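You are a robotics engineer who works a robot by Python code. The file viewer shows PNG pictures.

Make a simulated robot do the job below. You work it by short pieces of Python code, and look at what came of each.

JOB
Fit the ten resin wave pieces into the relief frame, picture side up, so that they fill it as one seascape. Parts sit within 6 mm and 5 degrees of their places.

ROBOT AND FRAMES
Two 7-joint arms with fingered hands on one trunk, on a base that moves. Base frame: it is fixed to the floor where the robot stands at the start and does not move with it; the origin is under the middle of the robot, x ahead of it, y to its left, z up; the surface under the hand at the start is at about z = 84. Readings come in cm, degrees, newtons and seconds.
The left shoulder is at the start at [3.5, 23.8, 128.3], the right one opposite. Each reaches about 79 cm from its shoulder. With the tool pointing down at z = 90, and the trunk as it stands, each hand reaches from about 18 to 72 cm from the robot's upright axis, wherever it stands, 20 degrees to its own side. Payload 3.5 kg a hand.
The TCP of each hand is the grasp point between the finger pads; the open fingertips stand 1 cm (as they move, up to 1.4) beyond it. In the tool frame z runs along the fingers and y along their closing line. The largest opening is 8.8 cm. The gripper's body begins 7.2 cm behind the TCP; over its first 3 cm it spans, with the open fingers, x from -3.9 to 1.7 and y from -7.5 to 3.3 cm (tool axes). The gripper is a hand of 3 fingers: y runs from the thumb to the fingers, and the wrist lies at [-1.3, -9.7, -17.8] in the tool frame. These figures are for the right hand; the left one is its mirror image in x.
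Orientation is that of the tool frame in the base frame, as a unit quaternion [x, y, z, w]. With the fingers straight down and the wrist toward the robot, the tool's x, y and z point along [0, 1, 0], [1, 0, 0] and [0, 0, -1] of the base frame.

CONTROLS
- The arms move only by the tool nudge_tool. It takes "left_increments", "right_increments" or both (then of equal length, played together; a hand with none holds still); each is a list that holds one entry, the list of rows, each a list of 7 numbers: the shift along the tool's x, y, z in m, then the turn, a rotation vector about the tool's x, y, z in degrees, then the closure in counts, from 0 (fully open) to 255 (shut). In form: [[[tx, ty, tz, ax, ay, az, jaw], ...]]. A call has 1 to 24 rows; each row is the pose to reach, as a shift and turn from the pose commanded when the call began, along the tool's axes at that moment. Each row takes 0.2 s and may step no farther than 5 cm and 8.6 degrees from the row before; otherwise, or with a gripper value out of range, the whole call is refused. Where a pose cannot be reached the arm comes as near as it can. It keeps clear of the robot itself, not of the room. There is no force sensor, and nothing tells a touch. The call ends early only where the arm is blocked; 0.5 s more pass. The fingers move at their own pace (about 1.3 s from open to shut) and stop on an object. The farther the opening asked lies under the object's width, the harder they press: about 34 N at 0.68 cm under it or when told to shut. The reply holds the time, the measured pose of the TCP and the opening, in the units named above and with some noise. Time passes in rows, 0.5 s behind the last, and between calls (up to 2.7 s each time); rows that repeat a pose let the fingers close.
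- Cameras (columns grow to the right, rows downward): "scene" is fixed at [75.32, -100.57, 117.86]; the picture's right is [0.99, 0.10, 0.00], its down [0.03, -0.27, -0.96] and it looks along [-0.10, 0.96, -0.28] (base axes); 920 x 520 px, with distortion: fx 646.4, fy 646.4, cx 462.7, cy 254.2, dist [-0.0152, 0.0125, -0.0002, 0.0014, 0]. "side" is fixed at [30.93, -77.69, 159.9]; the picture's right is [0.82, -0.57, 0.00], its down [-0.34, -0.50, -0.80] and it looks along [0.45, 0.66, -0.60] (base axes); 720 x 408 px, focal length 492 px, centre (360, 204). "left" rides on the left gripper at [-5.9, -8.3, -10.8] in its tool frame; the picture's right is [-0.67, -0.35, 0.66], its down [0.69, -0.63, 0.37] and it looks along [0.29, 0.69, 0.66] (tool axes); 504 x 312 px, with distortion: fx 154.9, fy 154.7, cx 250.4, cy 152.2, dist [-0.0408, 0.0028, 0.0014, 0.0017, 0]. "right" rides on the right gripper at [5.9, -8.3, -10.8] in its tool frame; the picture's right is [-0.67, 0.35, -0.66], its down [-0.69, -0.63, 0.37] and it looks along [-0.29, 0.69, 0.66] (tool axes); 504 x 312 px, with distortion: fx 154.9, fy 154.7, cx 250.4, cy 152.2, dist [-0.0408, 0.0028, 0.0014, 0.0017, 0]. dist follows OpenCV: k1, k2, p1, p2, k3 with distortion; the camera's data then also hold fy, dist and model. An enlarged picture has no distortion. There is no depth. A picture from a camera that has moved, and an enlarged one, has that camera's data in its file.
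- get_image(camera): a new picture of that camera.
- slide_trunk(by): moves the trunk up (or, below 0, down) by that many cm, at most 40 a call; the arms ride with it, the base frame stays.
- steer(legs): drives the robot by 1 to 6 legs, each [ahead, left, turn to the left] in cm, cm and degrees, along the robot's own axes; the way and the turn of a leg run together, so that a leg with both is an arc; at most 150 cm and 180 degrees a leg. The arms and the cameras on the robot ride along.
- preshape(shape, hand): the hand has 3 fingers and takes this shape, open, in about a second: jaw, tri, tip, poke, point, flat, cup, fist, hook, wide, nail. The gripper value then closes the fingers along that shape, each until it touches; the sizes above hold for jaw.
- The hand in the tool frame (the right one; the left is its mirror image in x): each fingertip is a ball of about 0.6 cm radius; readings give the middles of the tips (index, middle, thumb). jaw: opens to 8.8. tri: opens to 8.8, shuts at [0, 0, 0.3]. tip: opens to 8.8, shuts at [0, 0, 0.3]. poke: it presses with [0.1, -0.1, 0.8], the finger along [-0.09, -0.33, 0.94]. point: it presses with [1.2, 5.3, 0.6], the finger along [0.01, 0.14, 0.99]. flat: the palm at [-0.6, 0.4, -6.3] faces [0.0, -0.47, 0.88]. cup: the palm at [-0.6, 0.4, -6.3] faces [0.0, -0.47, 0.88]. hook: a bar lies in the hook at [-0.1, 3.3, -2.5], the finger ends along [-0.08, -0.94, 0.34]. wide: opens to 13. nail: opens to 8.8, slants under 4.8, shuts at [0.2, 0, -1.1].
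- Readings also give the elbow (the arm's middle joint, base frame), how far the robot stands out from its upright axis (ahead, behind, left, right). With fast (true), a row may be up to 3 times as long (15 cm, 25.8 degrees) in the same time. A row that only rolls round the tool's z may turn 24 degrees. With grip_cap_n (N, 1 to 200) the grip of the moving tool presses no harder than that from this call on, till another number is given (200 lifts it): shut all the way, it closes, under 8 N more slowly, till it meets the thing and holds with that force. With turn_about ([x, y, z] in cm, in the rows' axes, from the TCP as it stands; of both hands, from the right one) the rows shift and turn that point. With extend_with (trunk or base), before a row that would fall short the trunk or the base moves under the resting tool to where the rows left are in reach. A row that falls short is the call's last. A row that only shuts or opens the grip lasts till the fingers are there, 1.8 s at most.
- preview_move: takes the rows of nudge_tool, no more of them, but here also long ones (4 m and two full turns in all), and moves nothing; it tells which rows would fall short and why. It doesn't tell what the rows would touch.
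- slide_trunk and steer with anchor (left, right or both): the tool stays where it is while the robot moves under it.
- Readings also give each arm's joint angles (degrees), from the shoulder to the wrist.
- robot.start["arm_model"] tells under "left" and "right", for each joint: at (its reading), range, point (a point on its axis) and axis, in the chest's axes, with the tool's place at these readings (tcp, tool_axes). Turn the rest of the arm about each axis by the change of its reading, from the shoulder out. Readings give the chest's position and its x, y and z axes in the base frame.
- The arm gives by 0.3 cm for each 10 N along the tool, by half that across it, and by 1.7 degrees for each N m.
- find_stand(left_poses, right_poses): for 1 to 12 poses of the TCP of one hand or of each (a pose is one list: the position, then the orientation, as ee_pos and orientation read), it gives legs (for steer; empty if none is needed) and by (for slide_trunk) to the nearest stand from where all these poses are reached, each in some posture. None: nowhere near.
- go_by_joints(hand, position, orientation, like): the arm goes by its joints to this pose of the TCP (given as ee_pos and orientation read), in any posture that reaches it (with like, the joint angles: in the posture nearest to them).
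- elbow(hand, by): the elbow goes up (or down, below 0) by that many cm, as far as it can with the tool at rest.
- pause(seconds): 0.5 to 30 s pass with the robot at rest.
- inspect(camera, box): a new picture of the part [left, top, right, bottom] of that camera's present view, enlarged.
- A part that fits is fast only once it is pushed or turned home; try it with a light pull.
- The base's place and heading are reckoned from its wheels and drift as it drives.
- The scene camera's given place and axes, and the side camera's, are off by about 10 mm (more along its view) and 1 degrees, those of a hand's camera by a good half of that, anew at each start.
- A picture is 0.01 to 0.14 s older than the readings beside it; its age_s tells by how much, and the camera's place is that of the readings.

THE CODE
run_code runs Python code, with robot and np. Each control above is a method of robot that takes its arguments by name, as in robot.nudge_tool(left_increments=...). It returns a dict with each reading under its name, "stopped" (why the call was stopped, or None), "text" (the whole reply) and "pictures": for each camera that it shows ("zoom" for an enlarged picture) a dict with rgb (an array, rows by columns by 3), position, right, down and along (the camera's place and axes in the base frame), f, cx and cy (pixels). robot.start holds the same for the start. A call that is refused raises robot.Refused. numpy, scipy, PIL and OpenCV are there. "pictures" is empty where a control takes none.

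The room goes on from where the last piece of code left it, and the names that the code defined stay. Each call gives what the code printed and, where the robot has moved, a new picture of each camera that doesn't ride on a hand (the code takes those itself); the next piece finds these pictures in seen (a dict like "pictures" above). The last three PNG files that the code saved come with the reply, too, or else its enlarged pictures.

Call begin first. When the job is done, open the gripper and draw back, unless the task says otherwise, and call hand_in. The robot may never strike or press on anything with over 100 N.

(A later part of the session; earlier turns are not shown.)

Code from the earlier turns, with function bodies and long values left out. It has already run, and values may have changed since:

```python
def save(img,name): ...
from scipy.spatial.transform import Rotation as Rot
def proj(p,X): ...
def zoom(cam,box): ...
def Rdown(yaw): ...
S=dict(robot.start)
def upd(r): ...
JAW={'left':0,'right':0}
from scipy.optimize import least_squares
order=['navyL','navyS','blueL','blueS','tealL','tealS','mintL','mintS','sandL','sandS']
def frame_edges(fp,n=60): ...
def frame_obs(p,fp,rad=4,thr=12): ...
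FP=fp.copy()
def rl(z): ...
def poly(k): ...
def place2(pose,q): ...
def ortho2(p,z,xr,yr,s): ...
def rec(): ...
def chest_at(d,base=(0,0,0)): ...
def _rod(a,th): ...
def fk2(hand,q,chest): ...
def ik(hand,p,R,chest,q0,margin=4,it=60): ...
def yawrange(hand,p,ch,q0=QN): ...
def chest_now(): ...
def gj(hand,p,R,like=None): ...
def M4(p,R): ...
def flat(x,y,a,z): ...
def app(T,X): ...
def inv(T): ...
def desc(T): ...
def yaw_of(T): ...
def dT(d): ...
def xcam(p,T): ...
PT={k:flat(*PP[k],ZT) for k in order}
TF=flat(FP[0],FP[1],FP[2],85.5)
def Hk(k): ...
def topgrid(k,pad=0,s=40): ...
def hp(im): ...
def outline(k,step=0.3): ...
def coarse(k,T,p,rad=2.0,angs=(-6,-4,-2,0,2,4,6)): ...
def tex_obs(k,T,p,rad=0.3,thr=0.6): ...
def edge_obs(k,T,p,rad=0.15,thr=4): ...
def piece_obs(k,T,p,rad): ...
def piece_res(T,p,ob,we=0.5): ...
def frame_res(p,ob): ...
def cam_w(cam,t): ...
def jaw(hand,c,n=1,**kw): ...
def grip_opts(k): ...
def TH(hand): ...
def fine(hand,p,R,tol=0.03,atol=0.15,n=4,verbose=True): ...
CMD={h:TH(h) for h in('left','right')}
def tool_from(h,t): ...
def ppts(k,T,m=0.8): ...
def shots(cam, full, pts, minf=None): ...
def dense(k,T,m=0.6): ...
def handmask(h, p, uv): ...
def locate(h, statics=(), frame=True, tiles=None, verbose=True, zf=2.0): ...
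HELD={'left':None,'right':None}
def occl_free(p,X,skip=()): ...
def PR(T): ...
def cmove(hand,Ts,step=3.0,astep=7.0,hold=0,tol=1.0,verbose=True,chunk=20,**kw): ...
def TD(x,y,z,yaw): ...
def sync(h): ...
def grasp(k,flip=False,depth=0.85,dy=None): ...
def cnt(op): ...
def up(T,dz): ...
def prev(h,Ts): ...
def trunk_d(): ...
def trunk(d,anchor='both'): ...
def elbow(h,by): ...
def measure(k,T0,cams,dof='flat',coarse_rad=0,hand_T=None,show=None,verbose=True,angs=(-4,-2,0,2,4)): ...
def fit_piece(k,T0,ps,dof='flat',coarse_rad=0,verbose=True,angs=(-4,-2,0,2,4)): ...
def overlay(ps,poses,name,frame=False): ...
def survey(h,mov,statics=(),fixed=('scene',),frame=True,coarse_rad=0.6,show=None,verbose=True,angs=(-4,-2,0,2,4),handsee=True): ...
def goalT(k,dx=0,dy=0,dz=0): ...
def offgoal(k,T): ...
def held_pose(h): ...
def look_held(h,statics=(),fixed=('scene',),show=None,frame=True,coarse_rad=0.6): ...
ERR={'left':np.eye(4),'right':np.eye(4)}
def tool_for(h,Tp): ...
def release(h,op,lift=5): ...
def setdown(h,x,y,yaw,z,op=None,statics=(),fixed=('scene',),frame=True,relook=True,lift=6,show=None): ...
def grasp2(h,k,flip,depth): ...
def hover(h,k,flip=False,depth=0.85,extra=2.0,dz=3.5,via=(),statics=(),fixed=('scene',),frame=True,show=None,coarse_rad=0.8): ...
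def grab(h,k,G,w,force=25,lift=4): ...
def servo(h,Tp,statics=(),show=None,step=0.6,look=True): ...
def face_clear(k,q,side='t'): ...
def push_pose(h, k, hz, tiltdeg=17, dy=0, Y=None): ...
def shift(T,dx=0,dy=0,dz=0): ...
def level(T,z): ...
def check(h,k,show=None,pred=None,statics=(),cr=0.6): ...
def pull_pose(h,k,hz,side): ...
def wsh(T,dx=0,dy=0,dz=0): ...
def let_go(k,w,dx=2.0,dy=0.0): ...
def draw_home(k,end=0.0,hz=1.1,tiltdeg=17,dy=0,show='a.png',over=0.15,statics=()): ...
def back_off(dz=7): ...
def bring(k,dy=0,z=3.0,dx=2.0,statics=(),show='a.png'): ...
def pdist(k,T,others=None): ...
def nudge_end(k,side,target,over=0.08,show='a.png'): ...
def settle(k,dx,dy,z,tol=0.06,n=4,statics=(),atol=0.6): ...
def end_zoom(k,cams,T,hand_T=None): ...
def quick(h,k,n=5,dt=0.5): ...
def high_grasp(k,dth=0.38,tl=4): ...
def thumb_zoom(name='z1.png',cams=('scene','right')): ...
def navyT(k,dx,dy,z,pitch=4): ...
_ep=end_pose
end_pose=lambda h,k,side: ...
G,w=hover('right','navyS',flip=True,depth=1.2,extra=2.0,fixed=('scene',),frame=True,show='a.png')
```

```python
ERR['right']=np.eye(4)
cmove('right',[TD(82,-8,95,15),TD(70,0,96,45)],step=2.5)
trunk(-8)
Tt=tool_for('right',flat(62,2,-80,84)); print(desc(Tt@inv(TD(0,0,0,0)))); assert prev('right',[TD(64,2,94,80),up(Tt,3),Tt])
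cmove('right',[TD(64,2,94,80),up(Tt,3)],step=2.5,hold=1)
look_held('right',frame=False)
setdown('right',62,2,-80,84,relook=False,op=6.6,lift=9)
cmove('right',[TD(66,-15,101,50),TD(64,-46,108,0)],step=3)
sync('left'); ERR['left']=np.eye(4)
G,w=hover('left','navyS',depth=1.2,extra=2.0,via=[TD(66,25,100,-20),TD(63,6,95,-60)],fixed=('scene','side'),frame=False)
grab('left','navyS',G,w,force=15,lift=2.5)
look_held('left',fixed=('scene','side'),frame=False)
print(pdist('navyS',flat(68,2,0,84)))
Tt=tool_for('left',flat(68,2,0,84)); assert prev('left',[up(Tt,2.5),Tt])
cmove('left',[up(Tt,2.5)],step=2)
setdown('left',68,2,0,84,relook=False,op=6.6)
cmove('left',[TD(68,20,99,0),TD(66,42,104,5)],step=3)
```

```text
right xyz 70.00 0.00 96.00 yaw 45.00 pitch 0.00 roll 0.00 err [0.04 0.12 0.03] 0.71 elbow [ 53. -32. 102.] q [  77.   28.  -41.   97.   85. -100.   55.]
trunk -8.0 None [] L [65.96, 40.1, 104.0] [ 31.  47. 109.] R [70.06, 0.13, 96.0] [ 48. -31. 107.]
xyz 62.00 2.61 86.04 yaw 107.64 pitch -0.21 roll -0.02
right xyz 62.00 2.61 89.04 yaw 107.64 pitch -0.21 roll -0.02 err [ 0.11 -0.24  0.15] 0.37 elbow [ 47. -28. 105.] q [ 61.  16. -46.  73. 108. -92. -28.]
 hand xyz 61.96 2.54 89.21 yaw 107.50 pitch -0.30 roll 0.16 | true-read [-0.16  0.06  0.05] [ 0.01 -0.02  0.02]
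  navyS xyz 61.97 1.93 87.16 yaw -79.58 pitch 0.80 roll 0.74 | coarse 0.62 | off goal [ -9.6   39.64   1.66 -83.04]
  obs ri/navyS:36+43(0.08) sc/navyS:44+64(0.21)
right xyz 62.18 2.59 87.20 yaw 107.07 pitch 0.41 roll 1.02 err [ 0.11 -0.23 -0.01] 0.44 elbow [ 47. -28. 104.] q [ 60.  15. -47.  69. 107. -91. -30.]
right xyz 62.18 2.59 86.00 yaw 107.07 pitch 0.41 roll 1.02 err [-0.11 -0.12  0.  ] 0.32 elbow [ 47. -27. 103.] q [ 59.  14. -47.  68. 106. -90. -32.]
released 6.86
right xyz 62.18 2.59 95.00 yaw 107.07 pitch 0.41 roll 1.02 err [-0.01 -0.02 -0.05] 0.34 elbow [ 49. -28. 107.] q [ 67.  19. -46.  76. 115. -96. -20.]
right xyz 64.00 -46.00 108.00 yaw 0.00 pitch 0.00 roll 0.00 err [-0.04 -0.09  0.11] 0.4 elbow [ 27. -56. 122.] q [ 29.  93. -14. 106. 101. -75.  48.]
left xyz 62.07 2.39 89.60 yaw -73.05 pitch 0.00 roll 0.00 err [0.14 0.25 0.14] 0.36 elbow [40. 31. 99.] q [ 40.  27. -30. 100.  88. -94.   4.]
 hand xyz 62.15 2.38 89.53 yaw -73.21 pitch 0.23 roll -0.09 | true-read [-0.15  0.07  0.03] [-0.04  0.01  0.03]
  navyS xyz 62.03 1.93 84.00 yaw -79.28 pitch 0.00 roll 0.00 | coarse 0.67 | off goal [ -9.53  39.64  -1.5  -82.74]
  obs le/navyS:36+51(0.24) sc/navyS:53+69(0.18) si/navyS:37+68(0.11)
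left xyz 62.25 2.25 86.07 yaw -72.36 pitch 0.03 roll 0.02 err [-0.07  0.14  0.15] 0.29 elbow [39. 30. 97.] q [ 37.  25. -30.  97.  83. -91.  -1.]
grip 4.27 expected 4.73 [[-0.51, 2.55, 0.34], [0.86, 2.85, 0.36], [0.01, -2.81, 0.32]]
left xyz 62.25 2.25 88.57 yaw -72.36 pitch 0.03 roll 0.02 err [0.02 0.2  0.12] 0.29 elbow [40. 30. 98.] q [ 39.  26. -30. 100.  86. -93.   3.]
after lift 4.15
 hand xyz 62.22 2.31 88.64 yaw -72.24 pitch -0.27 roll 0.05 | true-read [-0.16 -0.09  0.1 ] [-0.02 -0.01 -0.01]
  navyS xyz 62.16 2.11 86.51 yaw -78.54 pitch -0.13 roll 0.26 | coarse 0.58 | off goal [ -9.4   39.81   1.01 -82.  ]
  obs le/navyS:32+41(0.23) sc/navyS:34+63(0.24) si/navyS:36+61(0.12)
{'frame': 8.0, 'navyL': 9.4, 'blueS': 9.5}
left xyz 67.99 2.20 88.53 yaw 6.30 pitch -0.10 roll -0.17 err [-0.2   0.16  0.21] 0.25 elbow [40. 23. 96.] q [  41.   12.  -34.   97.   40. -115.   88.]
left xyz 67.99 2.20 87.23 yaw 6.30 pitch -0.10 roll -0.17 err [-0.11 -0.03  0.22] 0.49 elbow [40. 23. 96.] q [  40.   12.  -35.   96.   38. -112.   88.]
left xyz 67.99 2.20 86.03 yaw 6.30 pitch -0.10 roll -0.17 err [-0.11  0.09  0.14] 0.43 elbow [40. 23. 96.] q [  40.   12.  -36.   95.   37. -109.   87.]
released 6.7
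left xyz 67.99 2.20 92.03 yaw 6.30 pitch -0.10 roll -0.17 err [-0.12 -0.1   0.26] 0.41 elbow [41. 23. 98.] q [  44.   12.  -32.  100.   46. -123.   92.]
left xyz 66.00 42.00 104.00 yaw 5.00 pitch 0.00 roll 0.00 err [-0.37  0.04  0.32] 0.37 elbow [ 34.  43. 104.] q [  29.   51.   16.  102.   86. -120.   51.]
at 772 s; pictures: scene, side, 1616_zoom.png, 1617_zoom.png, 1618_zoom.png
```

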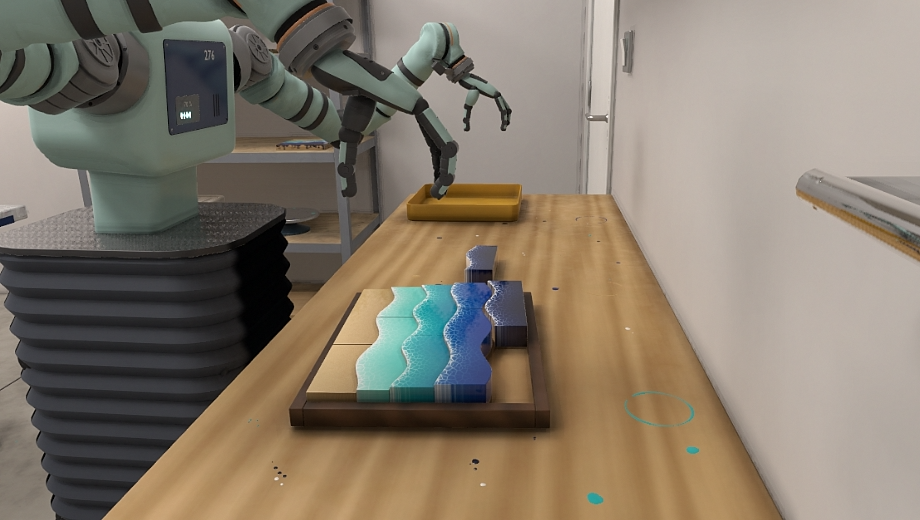

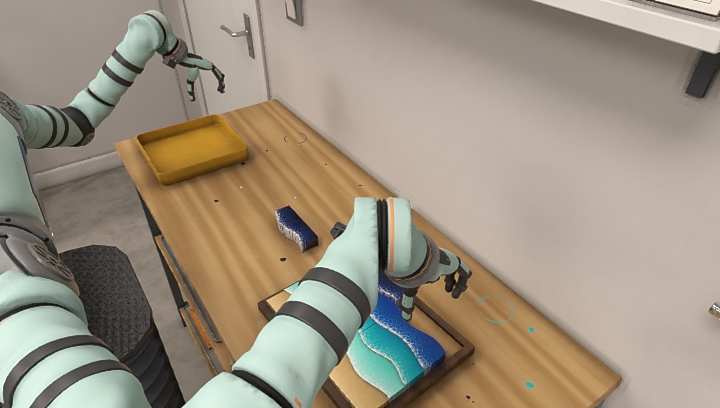

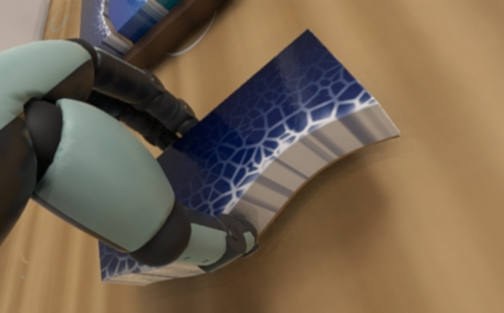

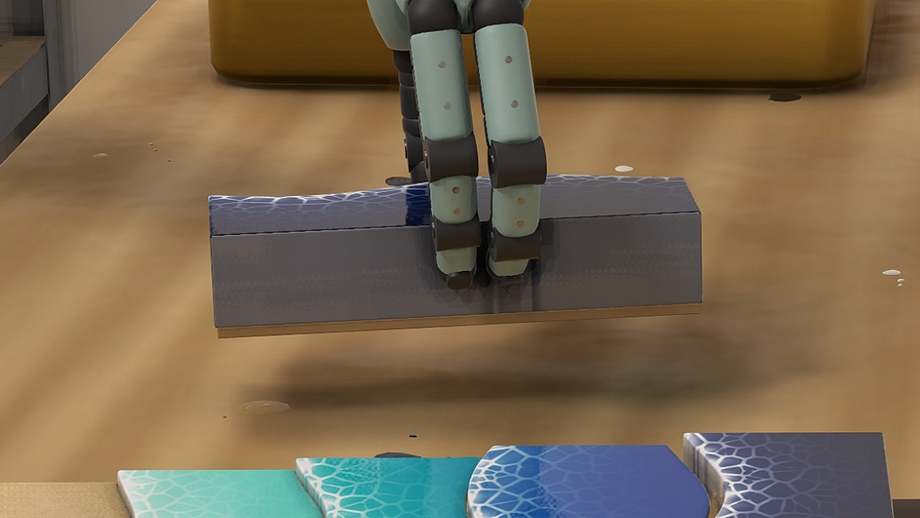

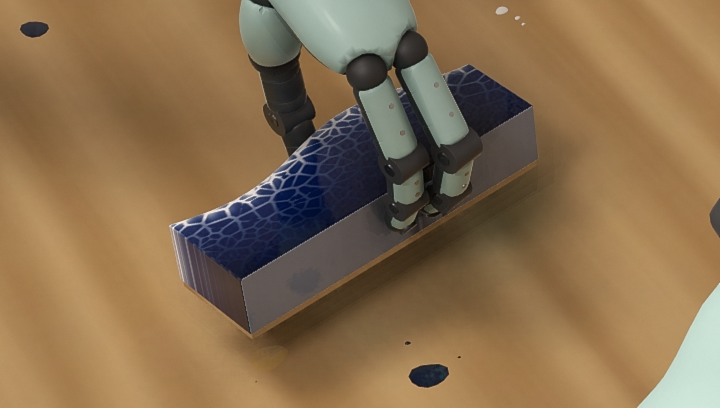

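```python
gj('right',[70,-20,103],Rdown(5)); sync('right'); ERR['right']=np.eye(4)
_,w=hover('right','navyS',depth=0.45,extra=1.8,dz=2.5,via=[TD(68,-2,96,5)],fixed=('scene','side'),frame=False)
G,w=high_grasp('navyS')
Tg=inv(ERR['right'])@PT['navyS']@G
cmove('right',[up(Tg,1.5),Tg],step=0.8,hold=1); sync('right')
Th,Tr=check('right','navyS',cr=0); ERR['right']=Th@inv(Tr)
Tg=inv(ERR['right'])@PT['navyS']@G
cmove('right',[Tg],hold=1)
jaw('right',255,2,grip_cap_n=12); print(S['right_opening'],S['right_fingertips'])
HELD['right']=('navyS',inv(G))
cmove('right',[up(Tg,0.8)],step=0.4,hold=2); upd(robot.pause(seconds=3))
look_held('right',show='a.png',frame=False); print('tips in piece',app(inv(HELD['right'][1]),S['right_fingertips']),S['right_opening'])
```

```text
ik [  47.   14.   -3.  106.   65. -138.   68.] 0.02 elbow [ 43. -31. 100.]
None [70.09, -20.0, 103.03] [53.7, 40.5, -26.5, 107.3, 79.2, -118.0, 81.6] [44.24, -41.41, 106.95]
right xyz 67.61 2.34 89.35 yaw 6.25 pitch 0.00 roll 0.00 err [-0.03  0.03  0.03] 0.27 elbow [ 46. -26. 102.] q [  58.   11.  -52.   86.   49. -103.   93.]
 hand xyz 67.71 2.27 89.41 yaw 6.36 pitch -0.21 roll -0.05 | true-read [ 0.12 -0.07  0.  ] [-0.   -0.03  0.01]
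  navyS xyz 67.90 2.07 84.00 yaw -0.32 pitch 0.00 roll 0.00 | coarse 0.78 | off goal [-3.67 39.45 -1.5  -3.78]
  obs ri/navyS:36+55(0.12) sc/navyS:53+68(0.07) si/navyS:50+65(0.16)
right xyz 67.39 2.48 86.62 yaw 5.92 pitch 4.02 roll 0.01 err [ 0.08 -0.08  0.02] 0.39 elbow [ 45. -25. 102.] q [  57.   10.  -52.   80.   50. -100.   90.]
 hand xyz 67.46 2.39 86.68 yaw 5.81 pitch 4.09 roll 0.40 | true-read [ 0.14 -0.2   0.07] [ 0.   -0.02  0.01]
  navyS xyz 67.90 2.08 84.00 yaw -0.31 pitch 0.00 roll 0.00 | coarse 0.00 | off goal [-3.67 39.46 -1.5  -3.77]
  obs ri/navyS:33+41(0.12) sc/navyS:53+68(0.11)
right xyz 67.38 2.62 86.56 yaw 5.93 pitch 4.02 roll -0.00 err [ 0.15 -0.27 -0.03] 0.4 elbow [ 45. -25. 102.] q [  57.    9.  -52.   80.   50. -100.   90.]
4.25 [[0.54, 2.85, 0.35], [-0.86, 2.72, 0.27], [-0.07, -2.81, 0.28]]
right xyz 67.38 2.62 87.36 yaw 5.93 pitch 4.02 roll -0.00 err [ 0.13 -0.25  0.07] 0.34 elbow [ 46. -25. 103.] q [  58.    9.  -52.   80.   51. -102.   91.]
 hand xyz 67.58 2.57 87.34 yaw 5.73 pitch 4.13 roll -0.18 | true-read [0.14 0.04 0.09] [-0.   -0.02  0.03]
  navyS xyz 67.63 2.34 84.75 yaw -1.47 pitch 0.45 roll 0.45 | coarse 0.56 | off goal [-3.92 39.73 -0.75 -4.93]
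  obs ri/navyS:34+41(0.12) sc/navyS:52+68(0.12)
tips in piece [[ 2.657  1.134  2.048]
 [ 2.612 -0.353  2.05 ]
 [-2.987 -0.098  2.48 ]] 4.19
at 785 s; pictures: scene, side, a.png
```

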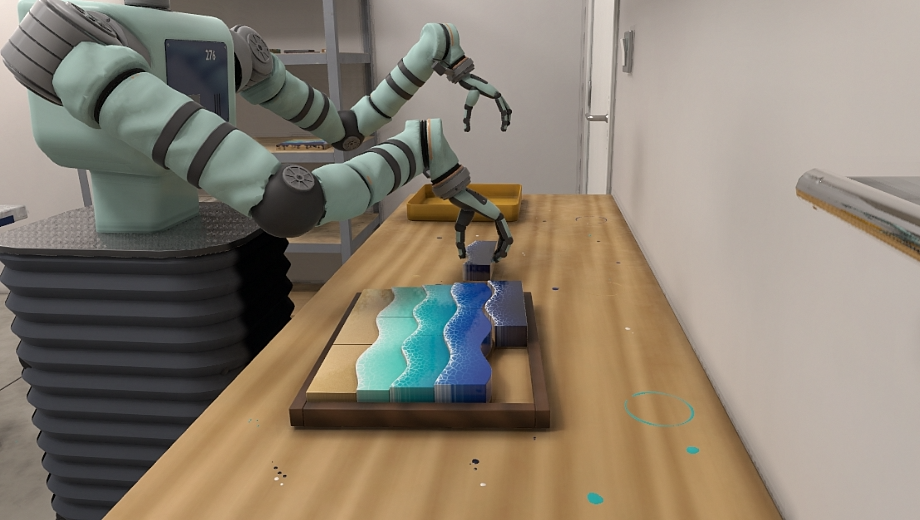

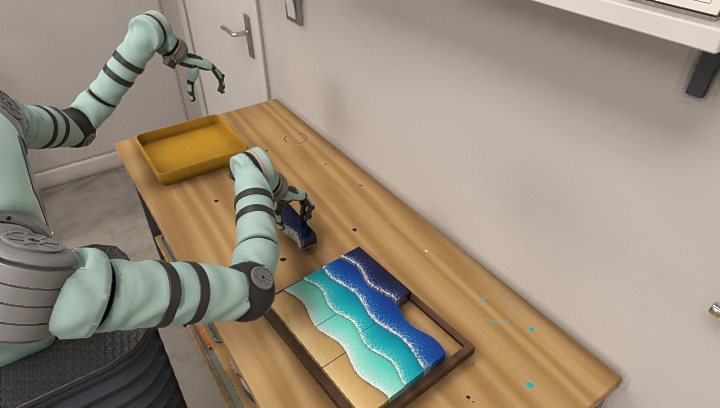

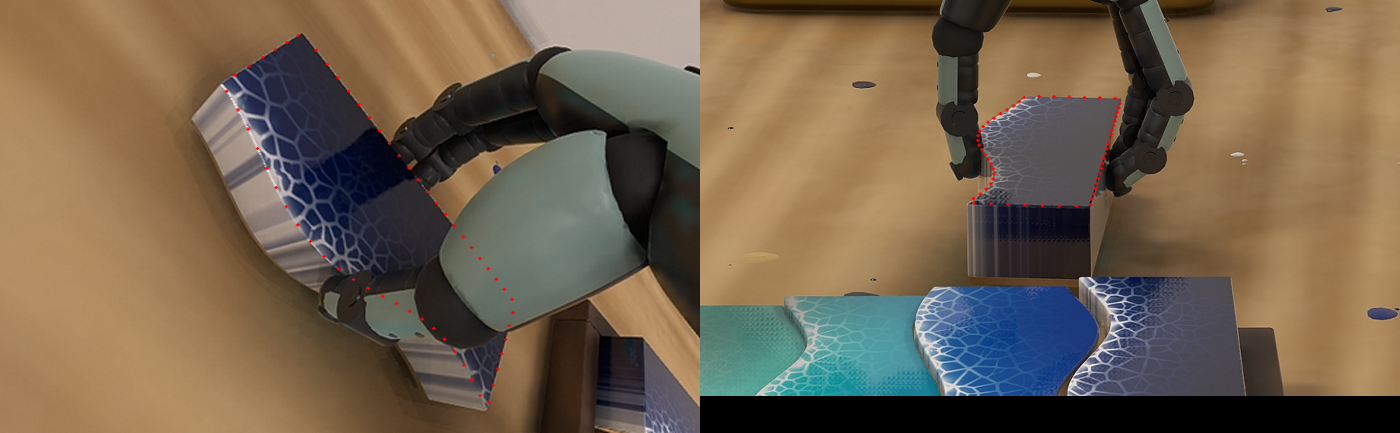

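```python
ERR['right']=np.eye(4)
Tt=tool_for('right',navyT('navyS',-0.05,0.0,3.6))
T1=up(CMD['right'],Tt[2,3]-CMD['right'][2,3]+0.8)
assert prev('right',[T1,up(Tt,0.8),Tt,up(Tt,-3)])
cmove('right',[T1,up(Tt,0.8),Tt],step=1.5,hold=2)
look_held('right',statics=['navyL']); print('tips in piece',app(inv(HELD['right'][1]),S['right_fingertips']),S['right_opening'])
servo('right',navyT('navyS',0.0,-0.05,3.3),statics=['navyL'],show='a.png')
```

```text
right xyz 73.81 -36.86 91.69 yaw 10.68 pitch 7.71 roll -0.18 err [ 0.07 -0.09  0.14] 0.58 elbow [ 39. -47. 107.] q [ 44.  51. -24.  81.  79. -86.  35.]
 hand xyz 73.99 -36.90 91.93 yaw 11.05 pitch 7.37 roll -0.49 | true-read [0.   0.   0.06] [-0.02 -0.01  0.08]
  navyS xyz 73.89 -37.20 89.31 yaw 4.61 pitch 4.47 roll -0.42 | coarse 0.51 | off goal [ 0.11 -0.09  3.81  1.15]
  obs ri/frame:0+4(0.01) ri/navyL:60+51(0.02) ri/navyS:32+42(0.09) sc/navyS:54+63(0.17)
tips in piece [[ 2.471  1.182  2.059]
 [ 2.64  -0.347  2.215]
 [-2.867 -0.031  2.398]] 4.13
 hand xyz 73.91 -36.85 91.40 yaw 10.13 pitch 7.01 roll -0.05 | true-read [ 0.2  -0.05  0.01] [-0.02 -0.02  0.05]
  navyS xyz 73.83 -37.11 88.78 yaw 3.46 pitch 4.17 roll -0.02 | coarse 0.00 | off goal [ 0.05 -0.    3.28 -0.01]
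  obs ri/navyL:57+48(0.02) ri/navyS:34+41(0.12) sc/navyS:54+65(0.17)
at 794 s; pictures: scene, side, a.png
```

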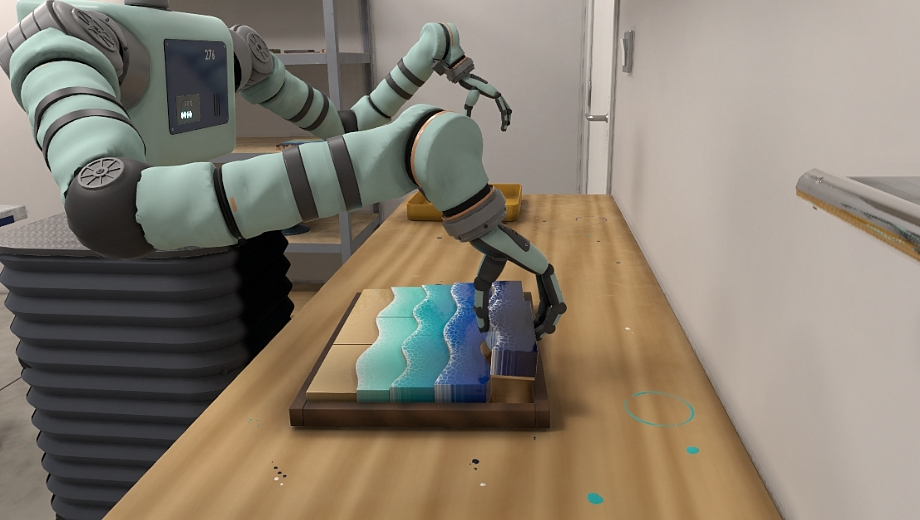

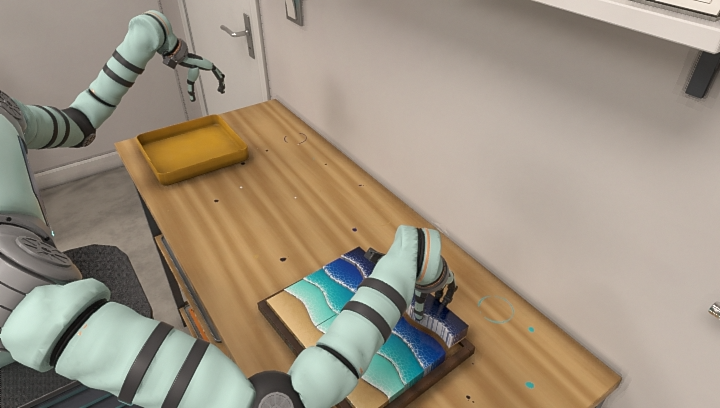

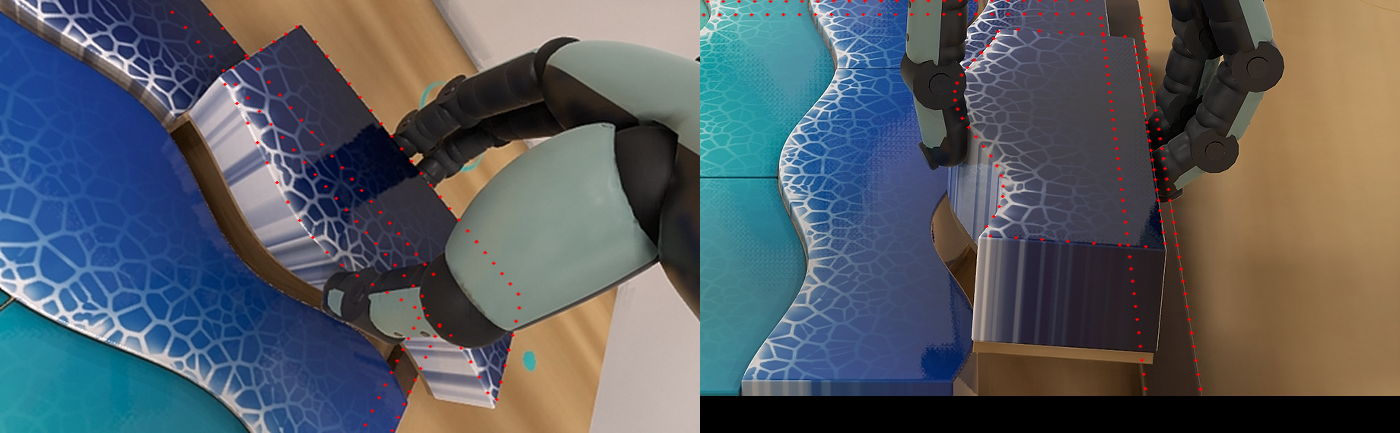

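```python
servo('right',navyT('navyS',-0.02,0.0,2.2),statics=['navyL']); o=offgoal('navyS',PT['navyS']); assert o[2]<2.4
servo('right',navyT('navyS',-0.15,0.08,1.2),statics=['navyL']); o=offgoal('navyS',PT['navyS']); assert o[2]<1.4
servo('right',navyT('navyS',-0.17,0.1,0.75),statics=['navyL'],show='a.png')
print('tips in frame',app(inv(TF)@ERR['right']@CMD['right'],S['right_fingertips']))
thumb_zoom()
```

```text
hand xyz 73.86 -36.93 90.35 yaw 10.10 pitch 6.83 roll -0.05 | true-read [ 0.05  0.15 -0.06] [ 0.06 -0.01  0.01]
  navyS xyz 73.78 -37.17 87.71 yaw 3.07 pitch 4.13 roll 0.08 | coarse 0.00 | off goal [-0.   -0.06  2.21 -0.39]
  obs ri/navyL:53+46(0.02) ri/navyS:34+42(0.12) sc/navyS:54+62(0.12)
 hand xyz 73.64 -36.76 89.32 yaw 10.10 pitch 6.93 roll 0.01 | true-read [ 0.01 -0.02  0.05] [-0.01 -0.04  0.05]
  navyS xyz 73.54 -37.00 86.71 yaw 3.08 pitch 4.12 roll 0.04 | coarse 0.00 | off goal [-0.22  0.13  1.21 -0.38]
  obs ri/navyL:48+41(0.06) ri/navyS:34+42(0.12) sc/navyS:54+63(0.12)
 hand xyz 73.68 -36.76 88.89 yaw 10.64 pitch 6.41 roll -0.06 | true-read [ 0.05  0.07 -0.01] [-0.12 -0.03  0.08]
  navyS xyz 73.60 -36.99 86.29 yaw 3.57 pitch 3.71 roll 0.09 | coarse 0.00 | off goal [-0.17  0.14  0.79  0.1 ]
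  obs ri/navyL:47+40(0.06) ri/navyS:34+42(0.14) sc/navyS:54+62(0.10)
tips in frame [[11.76  -6.8    2.65 ]
 [11.806 -8.327  2.82 ]
 [ 6.316 -8.105  3.346]]
at 796 s; pictures: scene, side, a.png, z1.png
```

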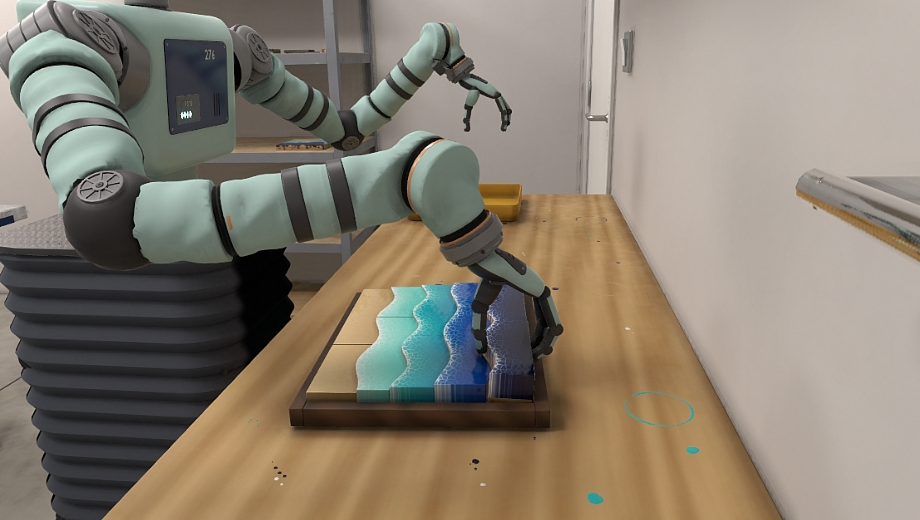

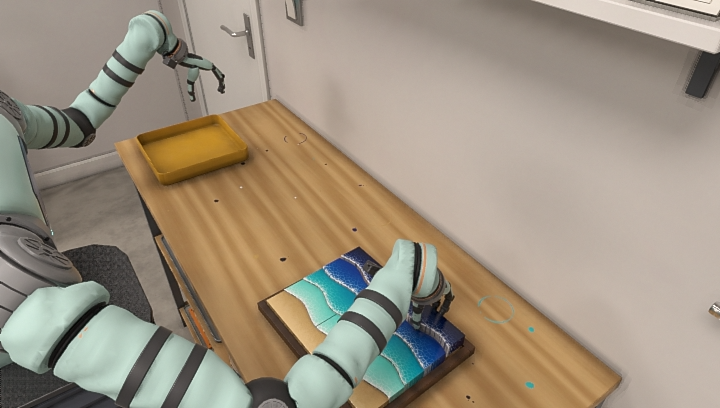

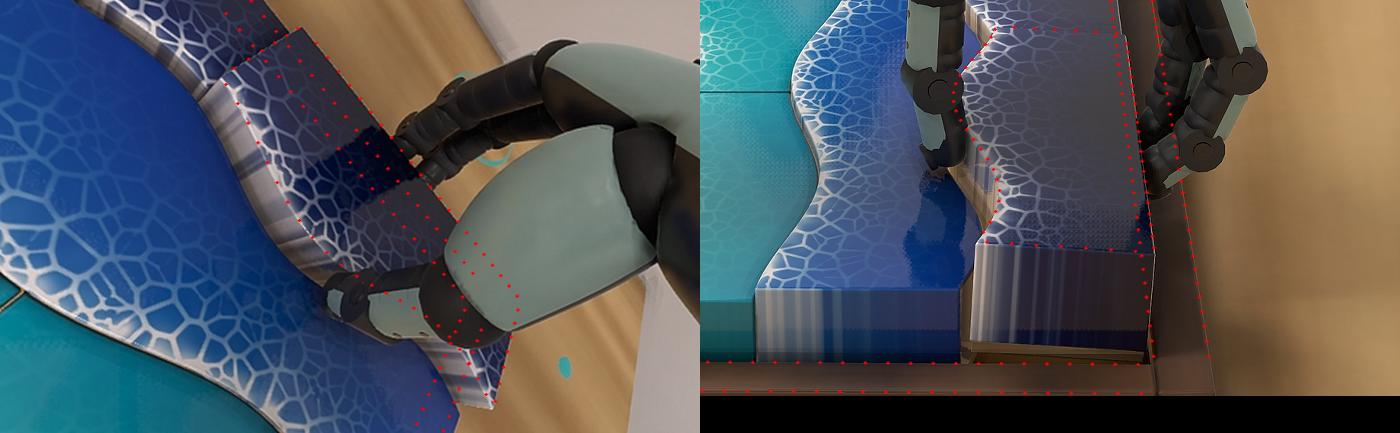

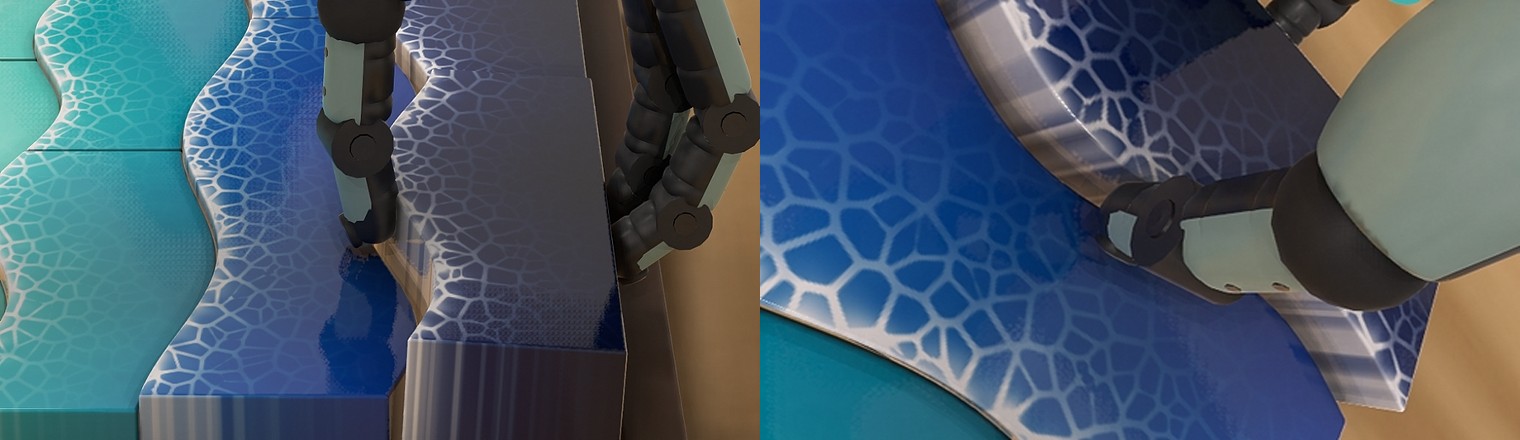

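```python
cmove('right',[up(CMD['right'],-0.1)],hold=1)
release('right',w+0.7,lift=5)
sync('right'); PT['navyS']=goalT('navyS',-0.1,0.05)
Th,Tr,Tk=survey('right',{'navyS':(PT['navyS'],'full')},statics=['navyL'],fixed=('scene',),show='a.png'); ERR['right']=Th@inv(Tr)
```

```text
right xyz 73.63 -36.83 88.81 yaw 10.57 pitch 6.41 roll 0.06 err [ 0.01  0.02 -0.02] 0.15 elbow [ 39. -47. 105.] q [ 41.  49. -24.  80.  75. -81.  33.]
released 5.59
right xyz 73.63 -36.83 93.81 yaw 10.57 pitch 6.41 roll 0.06 err [ 0.13  0.14 -0.05] 0.15 elbow [ 39. -48. 107.] q [ 44.  53. -23.  84.  81. -88.  37.]
 hand xyz 73.74 -36.73 93.74 yaw 10.65 pitch 6.53 roll -0.04 | true-read [ 0.02 -0.07 -0.13] [ 0.02  0.07 -0.06]
  navyS xyz 73.73 -36.97 85.50 yaw 3.41 pitch -0.41 roll 0.05 | coarse 0.79 | off goal [-0.04  0.14  0.   -0.06]
  obs ri/frame:0+4(0.12) ri/navyL:63+73(0.14) ri/navyS:38+56(0.16) sc/navyS:54+69(0.22)
at 799 s; pictures: scene, side, a.png
```

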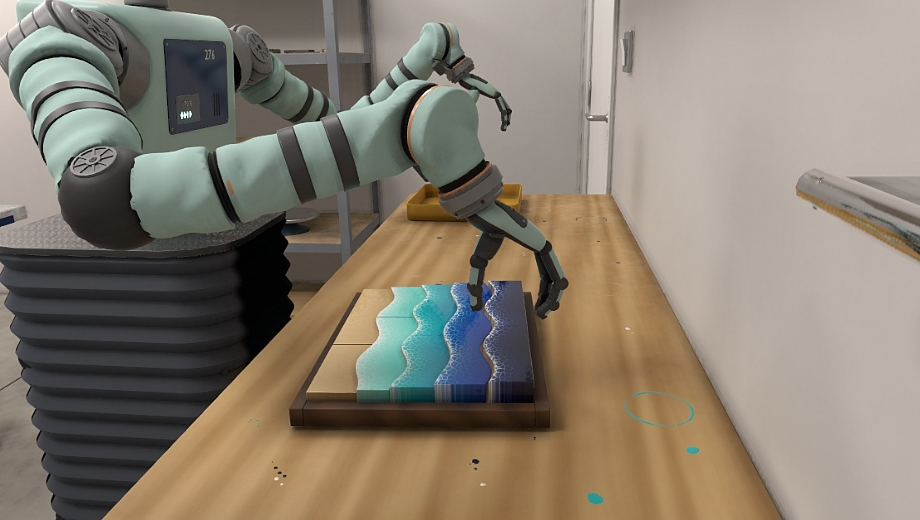

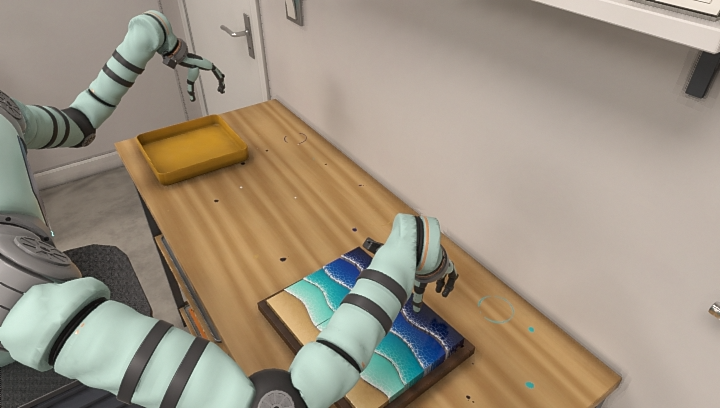

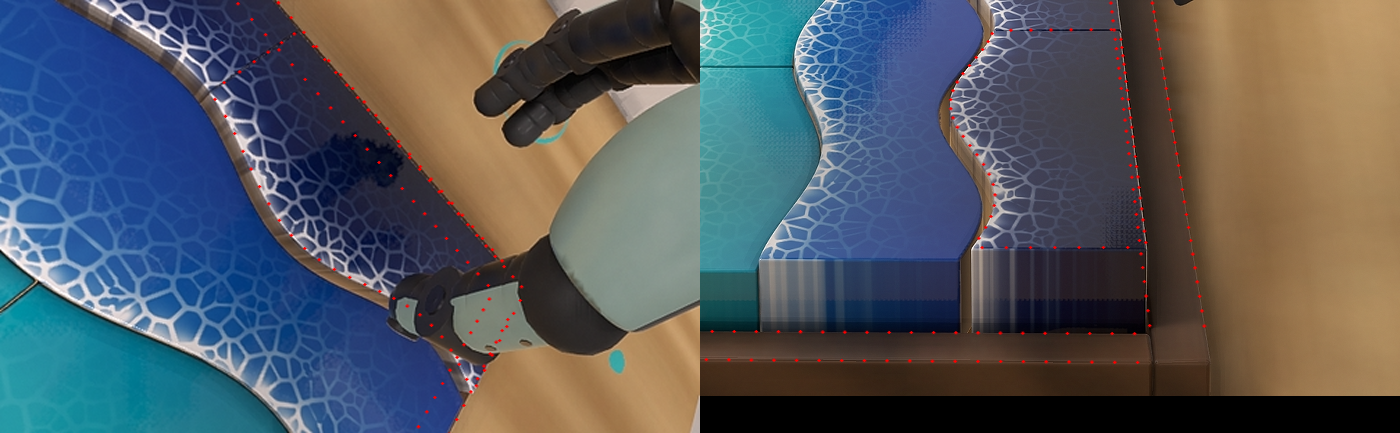

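```python
JAW['right']=0; JAW['left']=0
cmove('right',[up(CMD['right'],8),TD(60,-52,106,-10),TD(42,-62,106,-40)],step=3)
sync('left'); cmove('left',[TD(60,42,108,5)])
upd(robot.pause(seconds=3))
for k in order:
    _,_,Tk=survey(None,{k:(level(PT[k],85.5),'full')},fixed=('scene','side'),coarse_rad=0,verbose=False)
    e=Rot.from_matrix(Tk[k][:3,:3]).as_euler('ZYX',degrees=True)
    print(k,'off (x,y,z cm, yaw deg)',offgoal(k,Tk[k]),'tilt',e[1:].round(1))
a=zoom('scene',[280,265,570,440]); b=zoom('side',[245,235,490,408])
fo=[(t,frame_obs(t,FP,4)) for t in(cam_w('scene',a),cam_w('side',b))]
fo=[(t,[(ei,ix[m],uv[m],nn[m]) for ei,ix,uv,nn in ob for m in[occl_free(t,frame_edges(FP)[ei][1][ix])] if m.sum()>2]) for t,ob in fo]
def rf(d):
    E=frame_edges(FP+np.r_[d,0,0,0,0,0]); return np.concatenate([((proj(t,E[ei][1][ix])-uv)*nn).sum(1) for t,ob in fo for ei,ix,uv,nn in ob])
print('frame moved',least_squares(rf,np.zeros(3),loss='cauchy',diff_step=None,x_scale=0.1).x)
save(a['rgb'],'z1.png'); save(b['rgb'],'z2.png')
```

```text
right xyz 42.00 -62.00 106.00 yaw -40.00 pitch 0.00 roll 0.00 err [ 0.09 -0.13 -0.06] 0.26 elbow [  8. -54. 112.] q [ -34.   63.   60.  122.   94. -105.   69.]
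left xyz 60.00 42.00 108.00 yaw 5.00 pitch 0.00 roll 0.00 err [-0.22 -0.07  0.39] 0.35 elbow [ 30.  46. 106.] q [  22.   58.   23.  113.  100. -126.   61.]
navyL off (x,y,z cm, yaw deg) [-0.05  0.05  0.    0.02] tilt [ 0.1 -0. ]
navyS off (x,y,z cm, yaw deg) [-0.07  0.13 -0.01 -0.06] tilt [ 0.2 -0. ]
blueL off (x,y,z cm, yaw deg) [-0.28  0.15 -0.01  0.07] tilt [0.5 0. ]
blueS off (x,y,z cm, yaw deg) [-0.33 -0.02  0.01  0.2 ] tilt [-0.2  0. ]
tealL off (x,y,z cm, yaw deg) [-0.21 -0.03  0.    0.08] tilt [0. 0.]
tealS off (x,y,z cm, yaw deg) [-0.24 -0.    0.01 -0.03] tilt [-0.1  0. ]
mintL off (x,y,z cm, yaw deg) [-0.15 -0.02 -0.    0.04] tilt [-0. -0.]
mintS off (x,y,z cm, yaw deg) [-0.17 -0.   -0.    0.29] tilt [0.2 0. ]
sandL off (x,y,z cm, yaw deg) [-0.03  0.03 -0.03  0.02] tilt [-0. -0.]
sandS off (x,y,z cm, yaw deg) [-0.01 -0.04 -0.01  0.04] tilt [-0.2 -0.1]
frame moved [ 0.011 -0.024  0.024]
at 807 s; pictures: scene, side, z1.png, z2.png
```

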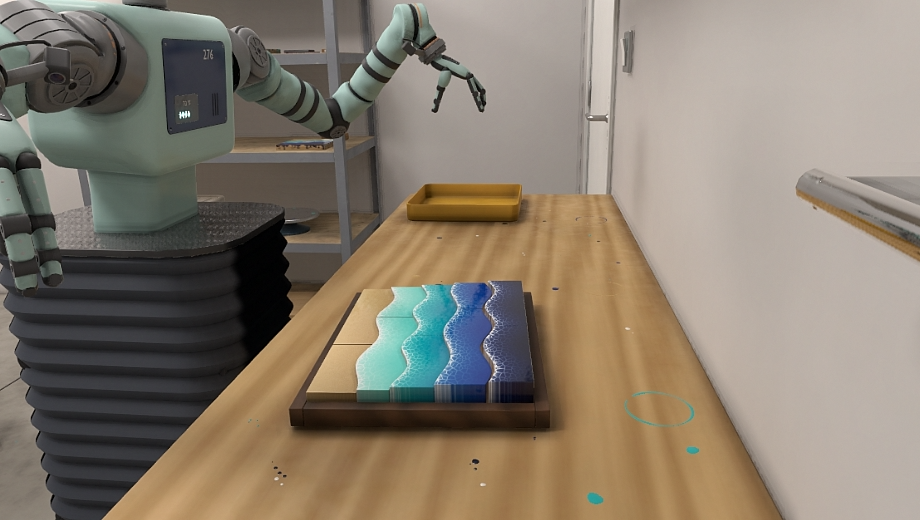

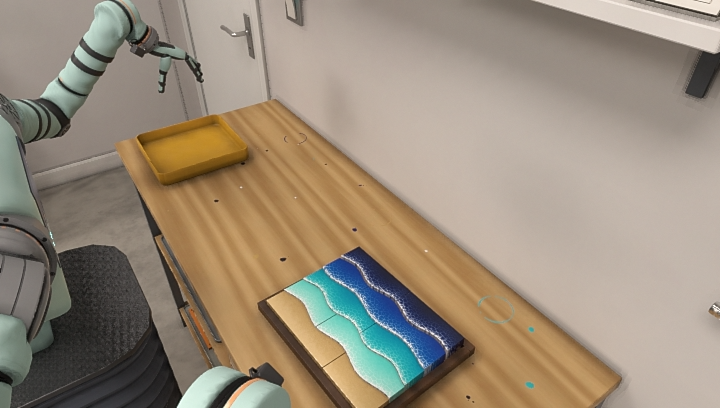

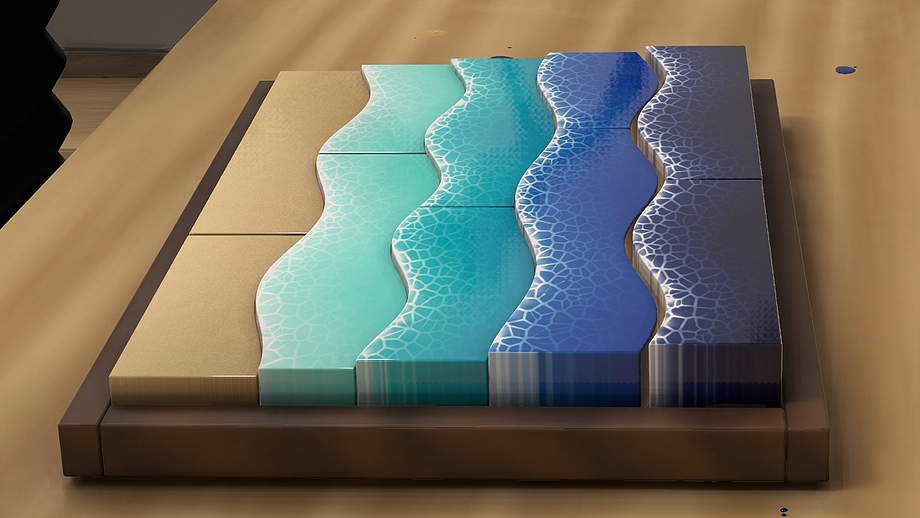

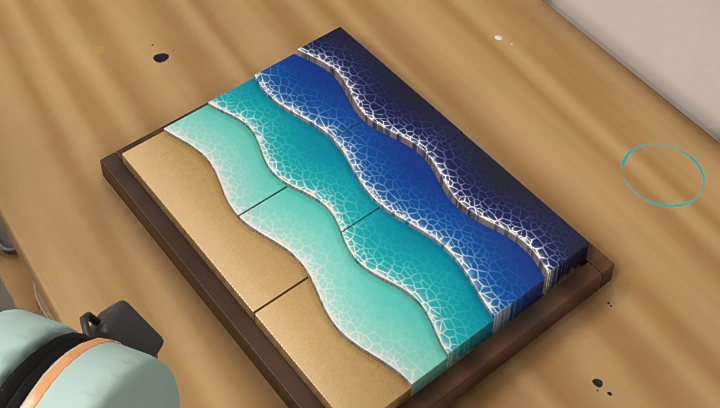

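Request:
hand_in()

```text
Handed in.
```

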